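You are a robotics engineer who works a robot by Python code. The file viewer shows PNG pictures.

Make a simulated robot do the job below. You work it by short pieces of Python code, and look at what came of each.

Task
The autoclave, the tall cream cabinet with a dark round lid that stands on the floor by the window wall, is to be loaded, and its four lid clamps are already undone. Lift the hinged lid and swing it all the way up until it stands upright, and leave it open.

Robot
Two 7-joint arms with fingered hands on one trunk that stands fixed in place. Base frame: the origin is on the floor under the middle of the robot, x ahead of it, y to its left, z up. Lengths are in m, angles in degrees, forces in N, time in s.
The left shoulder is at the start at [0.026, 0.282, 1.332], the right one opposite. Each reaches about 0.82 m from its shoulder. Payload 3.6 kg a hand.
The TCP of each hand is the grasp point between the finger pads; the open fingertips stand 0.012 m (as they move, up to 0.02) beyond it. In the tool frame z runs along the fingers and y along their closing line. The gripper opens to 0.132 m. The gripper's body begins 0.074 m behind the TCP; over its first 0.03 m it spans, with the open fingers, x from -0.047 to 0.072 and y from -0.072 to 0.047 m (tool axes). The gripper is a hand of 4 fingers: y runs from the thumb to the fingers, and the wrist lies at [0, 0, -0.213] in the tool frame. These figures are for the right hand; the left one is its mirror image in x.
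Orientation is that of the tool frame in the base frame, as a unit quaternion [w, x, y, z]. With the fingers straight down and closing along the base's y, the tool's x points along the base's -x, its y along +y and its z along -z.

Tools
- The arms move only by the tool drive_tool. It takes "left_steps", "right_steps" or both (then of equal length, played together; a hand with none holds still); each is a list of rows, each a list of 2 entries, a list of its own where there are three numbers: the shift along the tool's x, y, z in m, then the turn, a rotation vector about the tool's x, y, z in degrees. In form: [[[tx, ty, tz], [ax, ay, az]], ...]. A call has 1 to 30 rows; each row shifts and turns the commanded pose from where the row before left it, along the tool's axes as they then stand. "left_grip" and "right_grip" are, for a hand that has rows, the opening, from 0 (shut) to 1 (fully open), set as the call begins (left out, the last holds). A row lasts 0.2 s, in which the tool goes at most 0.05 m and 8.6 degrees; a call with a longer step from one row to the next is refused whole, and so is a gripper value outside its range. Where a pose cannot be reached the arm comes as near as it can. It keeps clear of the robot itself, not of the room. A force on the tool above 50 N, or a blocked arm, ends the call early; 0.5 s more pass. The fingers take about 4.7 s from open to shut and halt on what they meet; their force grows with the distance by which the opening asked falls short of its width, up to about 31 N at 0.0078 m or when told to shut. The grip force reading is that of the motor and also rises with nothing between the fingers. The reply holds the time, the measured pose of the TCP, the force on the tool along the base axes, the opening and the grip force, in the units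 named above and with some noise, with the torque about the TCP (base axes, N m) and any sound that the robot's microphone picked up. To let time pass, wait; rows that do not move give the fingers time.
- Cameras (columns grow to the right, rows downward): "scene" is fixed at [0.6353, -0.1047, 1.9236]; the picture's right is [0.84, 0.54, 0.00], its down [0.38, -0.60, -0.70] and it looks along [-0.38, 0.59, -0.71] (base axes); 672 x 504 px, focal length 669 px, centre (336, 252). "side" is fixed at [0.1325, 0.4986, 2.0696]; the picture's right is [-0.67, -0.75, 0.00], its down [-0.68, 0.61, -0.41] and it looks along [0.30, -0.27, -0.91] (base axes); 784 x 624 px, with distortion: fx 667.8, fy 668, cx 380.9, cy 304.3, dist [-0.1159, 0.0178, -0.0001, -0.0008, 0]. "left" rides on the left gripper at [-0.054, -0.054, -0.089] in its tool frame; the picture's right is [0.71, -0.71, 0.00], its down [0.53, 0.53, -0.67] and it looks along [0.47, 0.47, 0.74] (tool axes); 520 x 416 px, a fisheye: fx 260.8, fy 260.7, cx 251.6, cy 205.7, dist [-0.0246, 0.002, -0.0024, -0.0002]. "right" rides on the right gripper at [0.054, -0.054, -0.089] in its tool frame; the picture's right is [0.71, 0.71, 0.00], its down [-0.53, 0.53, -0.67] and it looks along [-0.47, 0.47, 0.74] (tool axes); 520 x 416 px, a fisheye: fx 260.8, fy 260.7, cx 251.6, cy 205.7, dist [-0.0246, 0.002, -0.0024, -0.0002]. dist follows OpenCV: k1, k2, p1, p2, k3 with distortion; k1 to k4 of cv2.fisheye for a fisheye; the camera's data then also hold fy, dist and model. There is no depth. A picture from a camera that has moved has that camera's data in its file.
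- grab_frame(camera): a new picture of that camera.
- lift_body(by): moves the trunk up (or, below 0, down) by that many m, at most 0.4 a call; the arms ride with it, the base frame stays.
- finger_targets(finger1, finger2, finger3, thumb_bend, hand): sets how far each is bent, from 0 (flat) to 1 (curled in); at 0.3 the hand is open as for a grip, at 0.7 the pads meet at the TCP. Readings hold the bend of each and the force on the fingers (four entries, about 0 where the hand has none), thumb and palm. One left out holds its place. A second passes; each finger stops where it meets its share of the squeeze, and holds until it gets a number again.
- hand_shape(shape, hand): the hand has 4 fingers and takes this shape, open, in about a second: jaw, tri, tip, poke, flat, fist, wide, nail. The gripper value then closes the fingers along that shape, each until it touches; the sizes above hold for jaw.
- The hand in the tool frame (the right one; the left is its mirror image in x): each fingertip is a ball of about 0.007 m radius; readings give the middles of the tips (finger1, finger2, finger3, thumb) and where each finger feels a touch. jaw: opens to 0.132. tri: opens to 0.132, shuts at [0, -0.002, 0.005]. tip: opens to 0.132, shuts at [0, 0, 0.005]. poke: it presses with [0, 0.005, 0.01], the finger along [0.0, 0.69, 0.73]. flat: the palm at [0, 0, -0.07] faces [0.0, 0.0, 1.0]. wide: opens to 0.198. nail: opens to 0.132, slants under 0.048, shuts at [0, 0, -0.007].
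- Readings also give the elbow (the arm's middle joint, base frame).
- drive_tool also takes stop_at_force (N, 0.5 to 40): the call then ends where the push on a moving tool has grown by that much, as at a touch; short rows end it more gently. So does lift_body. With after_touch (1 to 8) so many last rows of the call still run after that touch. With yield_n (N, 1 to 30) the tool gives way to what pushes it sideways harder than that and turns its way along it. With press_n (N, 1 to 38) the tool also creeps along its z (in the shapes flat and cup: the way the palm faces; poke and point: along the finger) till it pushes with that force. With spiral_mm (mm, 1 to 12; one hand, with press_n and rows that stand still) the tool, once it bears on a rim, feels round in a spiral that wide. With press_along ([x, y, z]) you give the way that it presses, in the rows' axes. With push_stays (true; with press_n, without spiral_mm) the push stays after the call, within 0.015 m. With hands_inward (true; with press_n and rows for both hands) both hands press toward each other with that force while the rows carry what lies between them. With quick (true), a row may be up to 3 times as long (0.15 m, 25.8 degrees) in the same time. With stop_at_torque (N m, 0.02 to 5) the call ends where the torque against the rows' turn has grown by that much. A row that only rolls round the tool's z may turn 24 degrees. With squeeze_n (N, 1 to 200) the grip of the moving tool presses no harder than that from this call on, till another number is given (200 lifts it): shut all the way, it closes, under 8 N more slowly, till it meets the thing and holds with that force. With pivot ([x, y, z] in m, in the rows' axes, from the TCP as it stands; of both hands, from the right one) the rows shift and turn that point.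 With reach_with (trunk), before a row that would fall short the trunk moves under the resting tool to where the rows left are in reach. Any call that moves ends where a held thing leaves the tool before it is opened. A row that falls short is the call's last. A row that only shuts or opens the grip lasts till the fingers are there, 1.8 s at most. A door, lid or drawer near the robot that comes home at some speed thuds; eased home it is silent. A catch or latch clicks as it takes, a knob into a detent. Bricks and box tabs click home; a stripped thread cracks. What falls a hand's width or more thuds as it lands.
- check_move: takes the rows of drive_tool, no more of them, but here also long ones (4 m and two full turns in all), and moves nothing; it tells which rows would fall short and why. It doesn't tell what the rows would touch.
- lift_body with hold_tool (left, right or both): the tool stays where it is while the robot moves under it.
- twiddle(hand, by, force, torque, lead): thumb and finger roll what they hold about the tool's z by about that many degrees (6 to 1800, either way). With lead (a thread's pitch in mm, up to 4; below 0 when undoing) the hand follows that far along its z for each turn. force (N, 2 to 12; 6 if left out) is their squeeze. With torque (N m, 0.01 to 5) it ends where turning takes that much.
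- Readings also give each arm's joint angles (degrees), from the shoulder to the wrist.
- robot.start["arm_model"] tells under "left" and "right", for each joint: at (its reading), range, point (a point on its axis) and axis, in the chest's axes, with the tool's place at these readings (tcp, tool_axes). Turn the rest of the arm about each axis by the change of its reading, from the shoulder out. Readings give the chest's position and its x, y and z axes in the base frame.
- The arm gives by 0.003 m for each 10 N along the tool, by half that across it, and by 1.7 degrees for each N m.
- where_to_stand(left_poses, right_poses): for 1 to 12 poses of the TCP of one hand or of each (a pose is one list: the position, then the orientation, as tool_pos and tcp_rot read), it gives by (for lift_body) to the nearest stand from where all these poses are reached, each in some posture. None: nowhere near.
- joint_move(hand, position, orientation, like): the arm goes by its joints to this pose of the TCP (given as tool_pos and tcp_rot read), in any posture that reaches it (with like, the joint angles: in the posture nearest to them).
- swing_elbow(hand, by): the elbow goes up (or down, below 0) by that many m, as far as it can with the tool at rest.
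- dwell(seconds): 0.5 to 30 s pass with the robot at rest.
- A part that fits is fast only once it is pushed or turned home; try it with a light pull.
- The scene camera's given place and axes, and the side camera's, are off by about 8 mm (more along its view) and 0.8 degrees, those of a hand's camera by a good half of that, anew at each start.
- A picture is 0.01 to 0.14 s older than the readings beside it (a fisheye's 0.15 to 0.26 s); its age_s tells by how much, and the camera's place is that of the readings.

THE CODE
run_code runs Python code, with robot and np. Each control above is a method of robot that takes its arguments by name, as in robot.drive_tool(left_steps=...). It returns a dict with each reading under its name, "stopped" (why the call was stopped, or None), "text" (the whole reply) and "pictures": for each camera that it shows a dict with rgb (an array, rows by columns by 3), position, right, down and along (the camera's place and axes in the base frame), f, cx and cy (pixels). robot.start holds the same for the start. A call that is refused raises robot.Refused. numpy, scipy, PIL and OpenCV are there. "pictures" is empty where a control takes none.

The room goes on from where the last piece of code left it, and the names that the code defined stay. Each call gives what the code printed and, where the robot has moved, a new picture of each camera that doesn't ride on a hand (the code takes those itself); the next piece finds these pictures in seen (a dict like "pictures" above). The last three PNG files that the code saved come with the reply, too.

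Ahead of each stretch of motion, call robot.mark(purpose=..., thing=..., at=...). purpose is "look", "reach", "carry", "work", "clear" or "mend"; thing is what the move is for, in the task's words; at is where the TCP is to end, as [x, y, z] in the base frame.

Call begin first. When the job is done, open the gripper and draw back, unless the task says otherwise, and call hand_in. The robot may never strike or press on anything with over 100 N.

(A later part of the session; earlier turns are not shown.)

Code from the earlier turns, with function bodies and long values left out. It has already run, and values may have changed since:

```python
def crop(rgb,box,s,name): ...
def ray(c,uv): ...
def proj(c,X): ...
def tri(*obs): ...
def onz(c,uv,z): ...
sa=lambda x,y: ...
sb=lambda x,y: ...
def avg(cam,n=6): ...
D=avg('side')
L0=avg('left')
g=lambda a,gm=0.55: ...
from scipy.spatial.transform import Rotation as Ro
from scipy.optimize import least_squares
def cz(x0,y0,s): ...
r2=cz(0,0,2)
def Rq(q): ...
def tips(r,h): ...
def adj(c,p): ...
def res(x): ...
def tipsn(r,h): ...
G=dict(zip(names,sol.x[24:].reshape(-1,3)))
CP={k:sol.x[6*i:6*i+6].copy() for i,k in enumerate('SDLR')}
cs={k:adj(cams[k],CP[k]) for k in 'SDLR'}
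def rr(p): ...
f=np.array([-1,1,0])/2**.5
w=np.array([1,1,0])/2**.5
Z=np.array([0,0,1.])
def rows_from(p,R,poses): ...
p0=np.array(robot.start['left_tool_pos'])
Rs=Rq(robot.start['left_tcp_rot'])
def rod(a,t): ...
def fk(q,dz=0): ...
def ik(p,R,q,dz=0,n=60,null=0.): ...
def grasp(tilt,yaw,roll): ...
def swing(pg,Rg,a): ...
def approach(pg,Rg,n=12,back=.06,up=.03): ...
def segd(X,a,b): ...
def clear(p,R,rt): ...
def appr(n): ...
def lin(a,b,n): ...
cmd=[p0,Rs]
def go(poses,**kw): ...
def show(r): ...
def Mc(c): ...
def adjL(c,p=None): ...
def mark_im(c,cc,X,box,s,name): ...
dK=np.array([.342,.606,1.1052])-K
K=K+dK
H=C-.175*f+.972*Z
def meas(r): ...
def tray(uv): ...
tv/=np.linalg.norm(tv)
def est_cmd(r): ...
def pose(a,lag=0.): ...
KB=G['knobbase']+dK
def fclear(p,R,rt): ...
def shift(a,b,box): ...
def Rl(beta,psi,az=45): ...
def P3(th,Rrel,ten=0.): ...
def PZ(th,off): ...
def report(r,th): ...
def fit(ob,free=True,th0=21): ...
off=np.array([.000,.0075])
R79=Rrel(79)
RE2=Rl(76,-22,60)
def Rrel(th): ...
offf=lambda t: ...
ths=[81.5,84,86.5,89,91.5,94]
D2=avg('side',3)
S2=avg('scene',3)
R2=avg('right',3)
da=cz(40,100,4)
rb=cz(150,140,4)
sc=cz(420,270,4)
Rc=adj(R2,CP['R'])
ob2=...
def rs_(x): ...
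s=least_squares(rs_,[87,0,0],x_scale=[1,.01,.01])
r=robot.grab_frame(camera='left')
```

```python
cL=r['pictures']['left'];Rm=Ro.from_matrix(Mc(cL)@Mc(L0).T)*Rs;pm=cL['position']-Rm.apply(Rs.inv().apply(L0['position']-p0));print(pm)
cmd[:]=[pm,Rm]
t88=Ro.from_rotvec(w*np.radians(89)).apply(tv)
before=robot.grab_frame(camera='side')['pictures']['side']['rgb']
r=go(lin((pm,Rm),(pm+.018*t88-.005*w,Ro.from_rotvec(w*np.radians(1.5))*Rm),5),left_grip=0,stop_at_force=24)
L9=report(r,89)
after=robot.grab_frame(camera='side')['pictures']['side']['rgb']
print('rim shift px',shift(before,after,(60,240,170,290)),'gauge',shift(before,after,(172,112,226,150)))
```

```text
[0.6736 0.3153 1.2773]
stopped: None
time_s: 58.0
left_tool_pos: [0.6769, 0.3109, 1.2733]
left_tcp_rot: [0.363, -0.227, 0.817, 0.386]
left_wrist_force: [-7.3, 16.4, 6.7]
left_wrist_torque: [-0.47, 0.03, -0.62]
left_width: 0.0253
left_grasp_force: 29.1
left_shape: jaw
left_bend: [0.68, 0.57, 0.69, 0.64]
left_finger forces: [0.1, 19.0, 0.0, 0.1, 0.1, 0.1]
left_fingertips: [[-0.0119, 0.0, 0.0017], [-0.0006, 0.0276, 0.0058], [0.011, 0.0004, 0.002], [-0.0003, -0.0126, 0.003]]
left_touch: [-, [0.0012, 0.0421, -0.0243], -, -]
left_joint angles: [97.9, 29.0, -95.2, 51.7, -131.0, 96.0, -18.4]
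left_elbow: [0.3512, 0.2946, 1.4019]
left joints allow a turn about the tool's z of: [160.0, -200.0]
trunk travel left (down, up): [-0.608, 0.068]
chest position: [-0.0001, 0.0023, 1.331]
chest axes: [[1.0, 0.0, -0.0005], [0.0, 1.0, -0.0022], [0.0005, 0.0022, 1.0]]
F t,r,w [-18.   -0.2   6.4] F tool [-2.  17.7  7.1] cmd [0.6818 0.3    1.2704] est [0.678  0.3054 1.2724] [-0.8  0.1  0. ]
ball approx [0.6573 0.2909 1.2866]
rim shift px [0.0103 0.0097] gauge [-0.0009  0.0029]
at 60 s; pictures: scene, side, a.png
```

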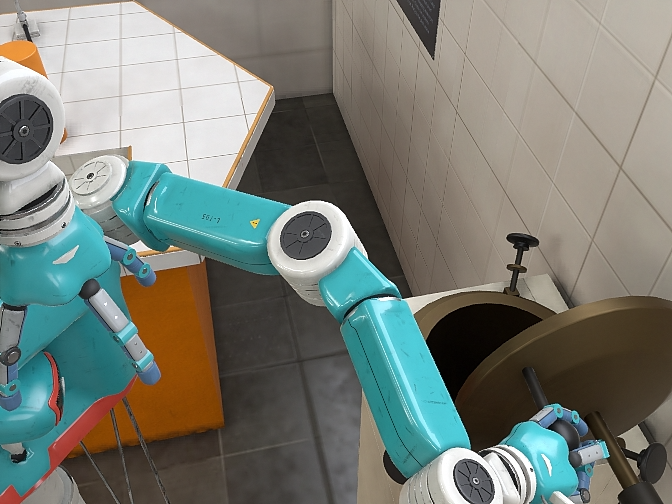

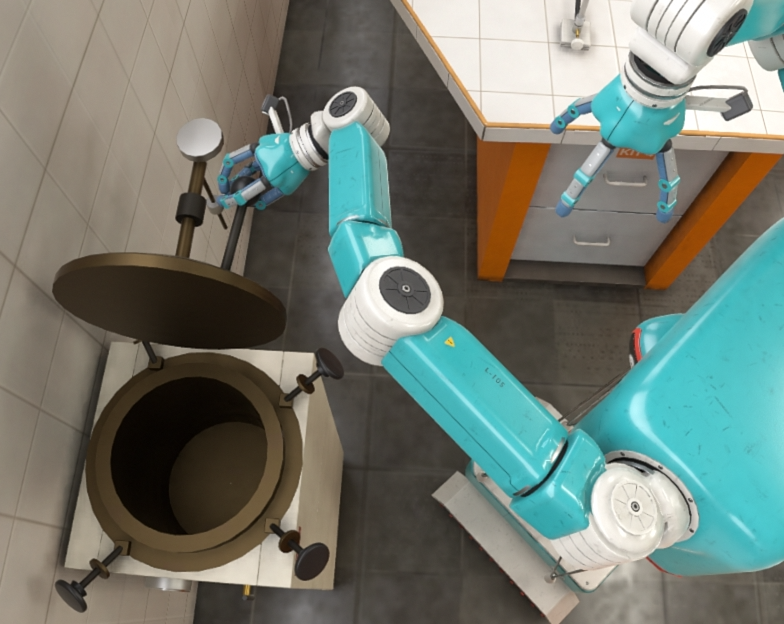

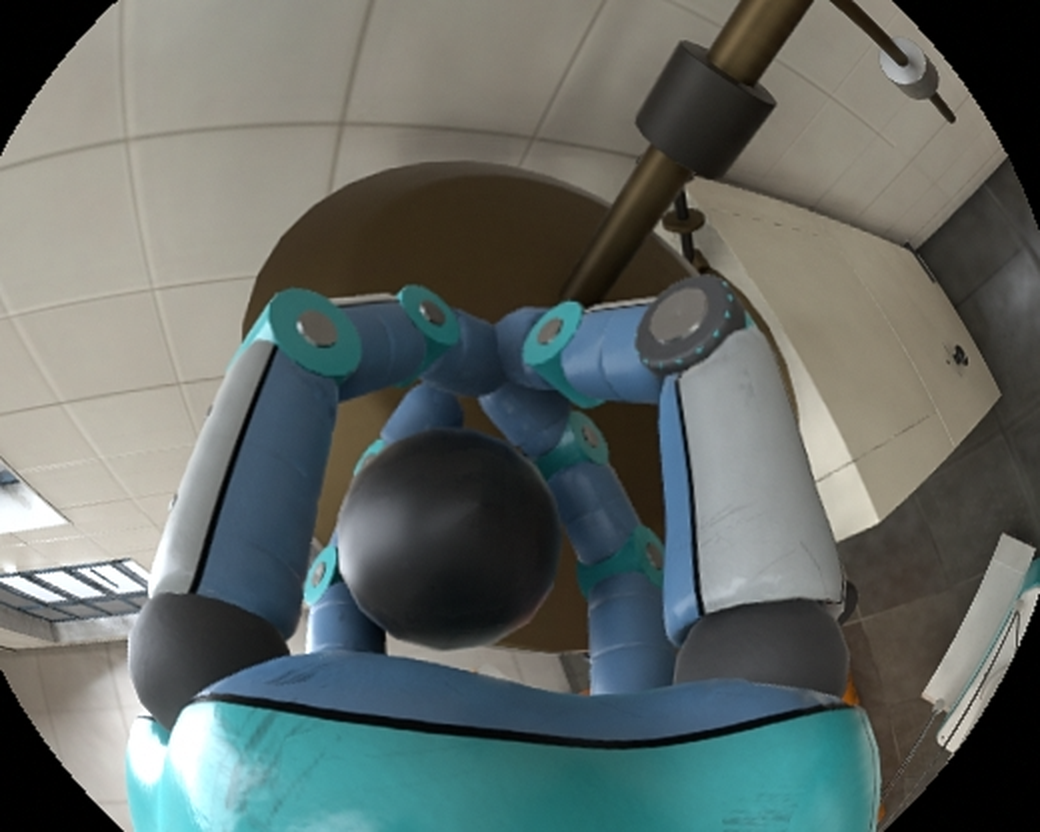

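```python
c=adjL(L9);o,d=ray(c,r2(450,539));a=np.arccos(ray(c,r2(339,539))[1]@ray(c,r2(561,539))[1])/2
Kn=o+d*.021/np.sin(a);Rr=Ro.from_rotvec(w*np.radians(88.3));Hh=H-.0086*f+.005*Z
print(Kn,Hh+Rr.apply(K-Hh))
K0,KB0=K.copy(),KB.copy()
K=(Kn+Hh+Rr.apply(K0-Hh))/2;KB=K+Rr.apply(KB0-K0)
Re=cmd[1];ze=Re.apply([0,0,1]);pc=K-Re.apply([.002,.002,-.03]);print(pc,cmd[0],ze,Re.inv().apply(KB-K))
pend=pc-.15*ze+np.array([-.02,.03,.02])
back=[((1-s)**2*pc+2*s*(1-s)*(pc-.09*ze)+s*s*pend,Re) for s in(.05,.14,.27,.42,.58,.74,.88,.97,1)]
print([fclear(p,R,.052) for p,R in [(pc,Re)]+back],pend)
print(robot.check_move(left_steps=rows_from(*cmd,[(pc,Re)]+back))['text'][:200])
robot.mark(purpose='clear',thing='autoclave lid',at=pend.tolist())
r=go(lin(tuple(cmd),(pc,Re),4)+[(pc,Re)]*8,left_grip=.72)
L9=report(r,89)
after=robot.grab_frame(camera='side')['pictures']['side']['rgb']
print('rim shift px',shift(before,after,(60,240,170,290)))
```

```text
[0.6466 0.304  1.2941] [0.6485 0.2995 1.2953]
[0.6627 0.3248 1.2825] [0.6818 0.3    1.2704] [ 0.4192  0.8015 -0.4266] [0.0572 0.0743 0.0584]
[[0.0232, 0.0193], [0.0264, 0.0183], [0.0225, 0.0207], [0.0223, 0.0319], [0.0295, 0.0452], [0.0414, 0.0627], [0.0558, 0.0813], [0.069, 0.0958], [0.0776, 0.1037], [0.0805, 0.1063]] [0.5798 0.2346 1.3665]
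every row is in reach
left fingertips at the last pose, as now bent (base frame): [[0.581, 0.235, 1.372], [0.566, 0.25, 1.375], [0.574, 0.235, 1.363], [0.584, 0.23, 1.362]]
stopped: None
time_s: 64.7
left_tool_pos: [0.6605, 0.3261, 1.2824]
left_tcp_rot: [0.362, -0.225, 0.816, 0.391]
left_wrist_force: [-0.5, -0.4, -0.2]
left_mean force: [-0.07, -0.04, 0.17]
left_wrist_torque: [-0.01, 0.0, -0.01]
left_width: 0.0963
left_grasp_force: 0.1
left_shape: jaw
left_bend: [0.41, 0.41, 0.41, 0.41]
left_finger forces: [0.1, 0.0, 0.0, 0.0, 0.1, 0.0]
left_fingertips: [[-0.0545, -0.0001, 0.0049], [-0.0006, 0.0551, 0.0052], [0.0554, -0.0006, 0.0048], [0.0001, -0.0545, 0.005]]
left_joint angles: [98.9, 35.2, -95.4, 61.8, -130.6, 99.0, -15.9]
left_elbow: [0.3439, 0.3287, 1.4173]
left joints allow a turn about the tool's z of: [160.0, -200.0]
trunk travel left (down, up): [-0.608, 0.068]
chest position: [0.0015, -0.0, 1.3313]
chest axes: [[1.0, 0.0001, -0.0021], [-0.0001, 1.0, 0.0], [0.0021, 0.0, 1.0]]
F t,r,w [ 0.  -0.2 -0.6] F tool [ 0.5 -0.  -0.4] cmd [0.6627 0.3248 1.2825] est [0.6607 0.3263 1.2824] [-0.2  0.3  0.1]
ball approx [0.641  0.3059 1.2956]
rim shift px [-0.0913  0.0241]
at 65 s; pictures: scene, side, a.png
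```

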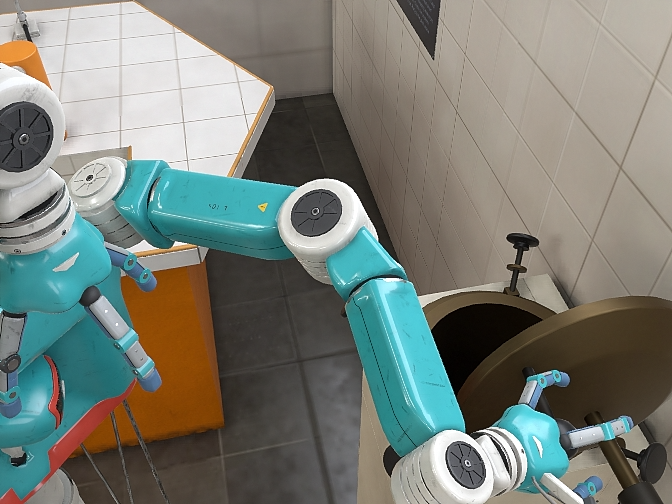

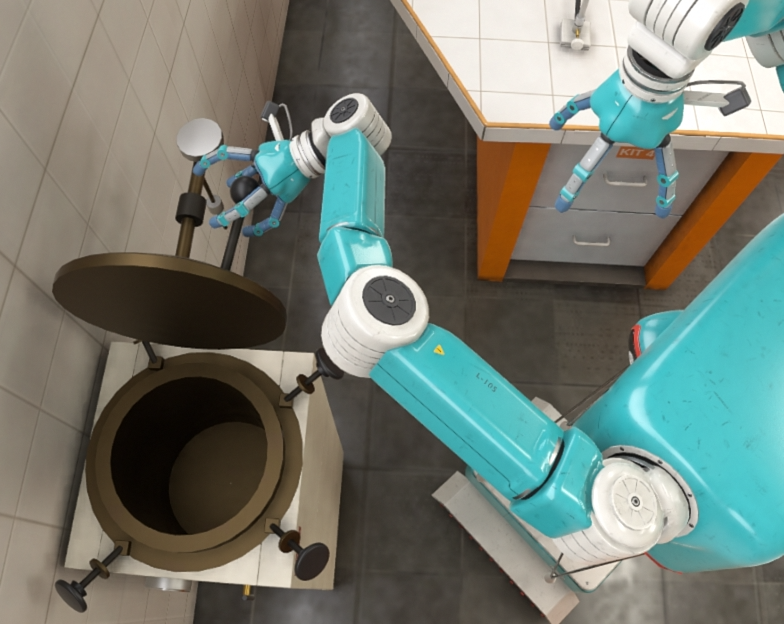

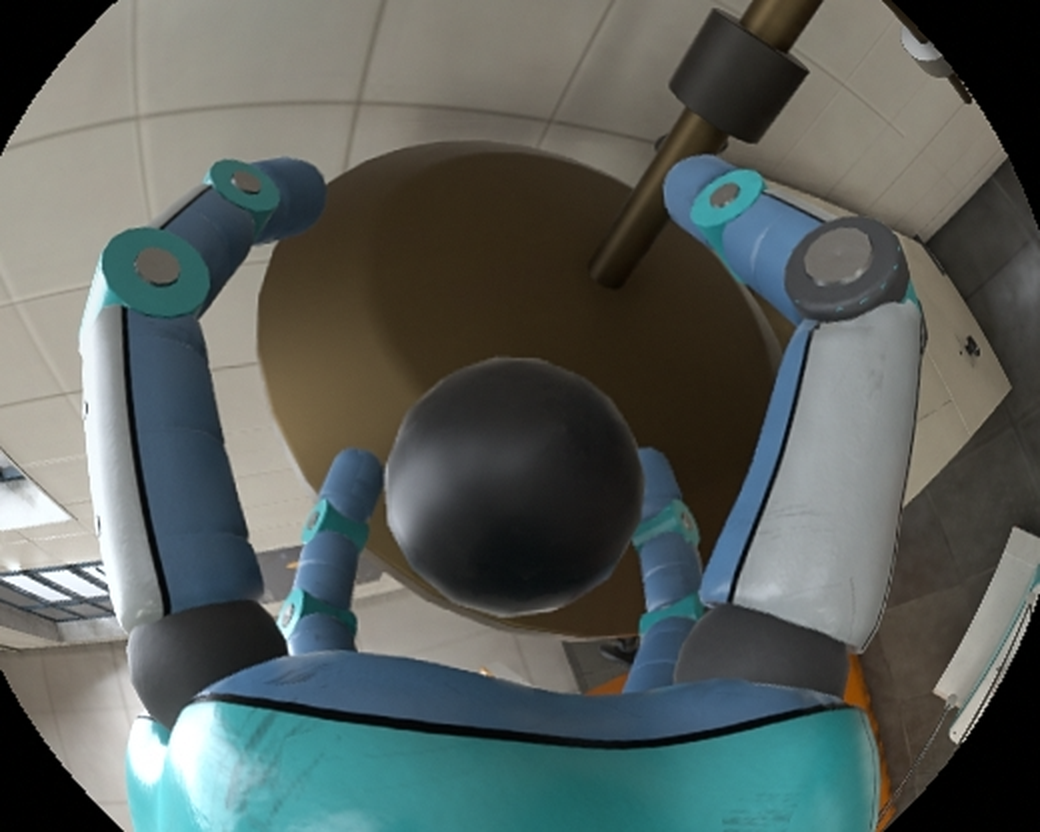

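```python
pend=pc-.16*ze+np.array([-.01,.015,-.005])
back=[((1-s)**2*pc+2*s*(1-s)*(pc-.09*ze)+s*s*pend,Re) for s in(.05,.14,.27,.42,.58,.74,.88,.97,1)]
q=np.array(r['left_joint angles'])
for p,R in back:q,e=ik(p,R,q,null=.1)
ps=fk(q)[2];dmin=min(segd(X,ps[3],ps[5]) for X in tips(r,'right'));print(ps[3],ps[5],dmin)
chk=robot.check_move(left_steps=rows_from(*cmd,back))['text'];print(chk[:80])
if 'every row' in chk and dmin>.09:
    robot.mark(purpose='clear',thing='autoclave lid',at=pend.tolist())
    r=go(back,left_grip=1);
    after=robot.grab_frame(camera='side')['pictures']['side']['rgb']
    print('rim shift px',shift(before,after,(60,240,170,290)))
    for n,bx in(('A',(275,525,335,585)),('D',(50,555,115,615)),('C',(108,298,150,322))):print(n,np.abs(after[bx[1]:bx[3],bx[0]:bx[2]].astype(float)-D['rgb'][bx[1]:bx[3],bx[0]:bx[2]]).mean())
```

```text
[0.3149 0.2564 1.5034] [0.4964 0.041  1.4366] 0.10562282321204312
every row is in reach
left fingertips at the last pose, as now bent (base frame)
stopped: None
time_s: 66.9
left_tool_pos: [0.5834, 0.2121, 1.3455]
left_tcp_rot: [0.362, -0.224, 0.816, 0.391]
left_wrist_force: [0.6, 0.3, 0.3]
left_wrist_torque: [0.01, 0.01, 0.02]
left_width: 0.1318
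left_grasp_force: 0.1
left_shape: jaw
left_bend: [0.3, 0.3, 0.3, 0.3]
left_finger forces: [0.0, 0.0, 0.0, 0.0, 0.0, 0.1]
left_fingertips: [[-0.0721, 0.0002, 0.0053], [-0.0005, 0.0733, 0.0049], [0.0731, 0.0005, 0.0054], [0.0, -0.0731, 0.0058]]
left_joint angles: [118.2, 28.0, -107.4, 73.2, -106.7, 106.9, -3.4]
left_elbow: [0.3174, 0.2618, 1.4999]
left joints allow a turn about the tool's z of: [170.0, -180.0]
trunk travel left (down, up): [-0.608, 0.068]
chest position: [0.0013, -0.0, 1.3318]
chest axes: [[1.0, 0.0, -0.0019], [0.0, 1.0, 0.0], [0.0019, 0.0, 1.0]]
rim shift px [ 0.1489 -0.0158]
A 3.237037037037037
D 3.2382905982905985
C 63.64153439153439
at 67 s; pictures: scene, side
```

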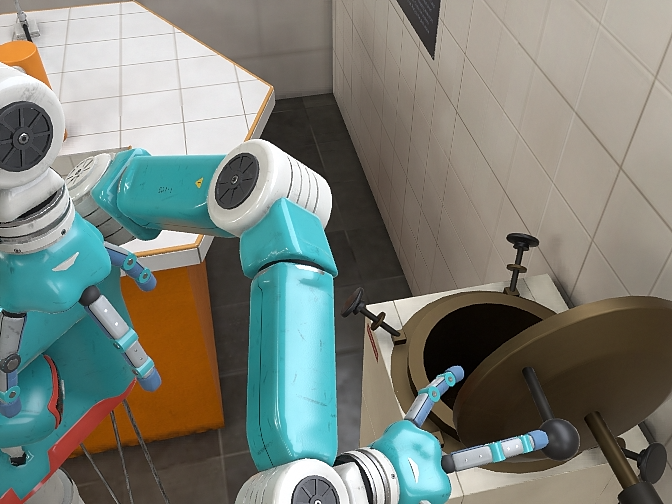

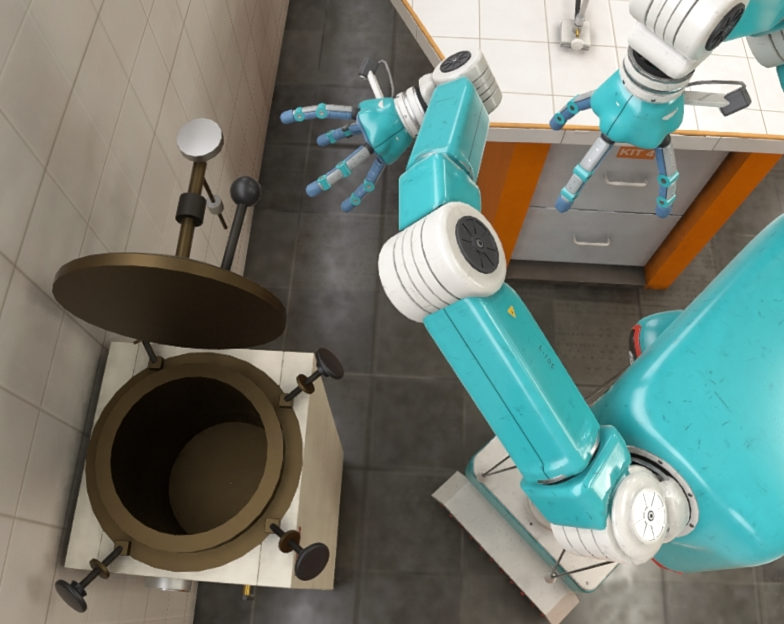

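Request:
hand_in()

```text
Handed in.
```

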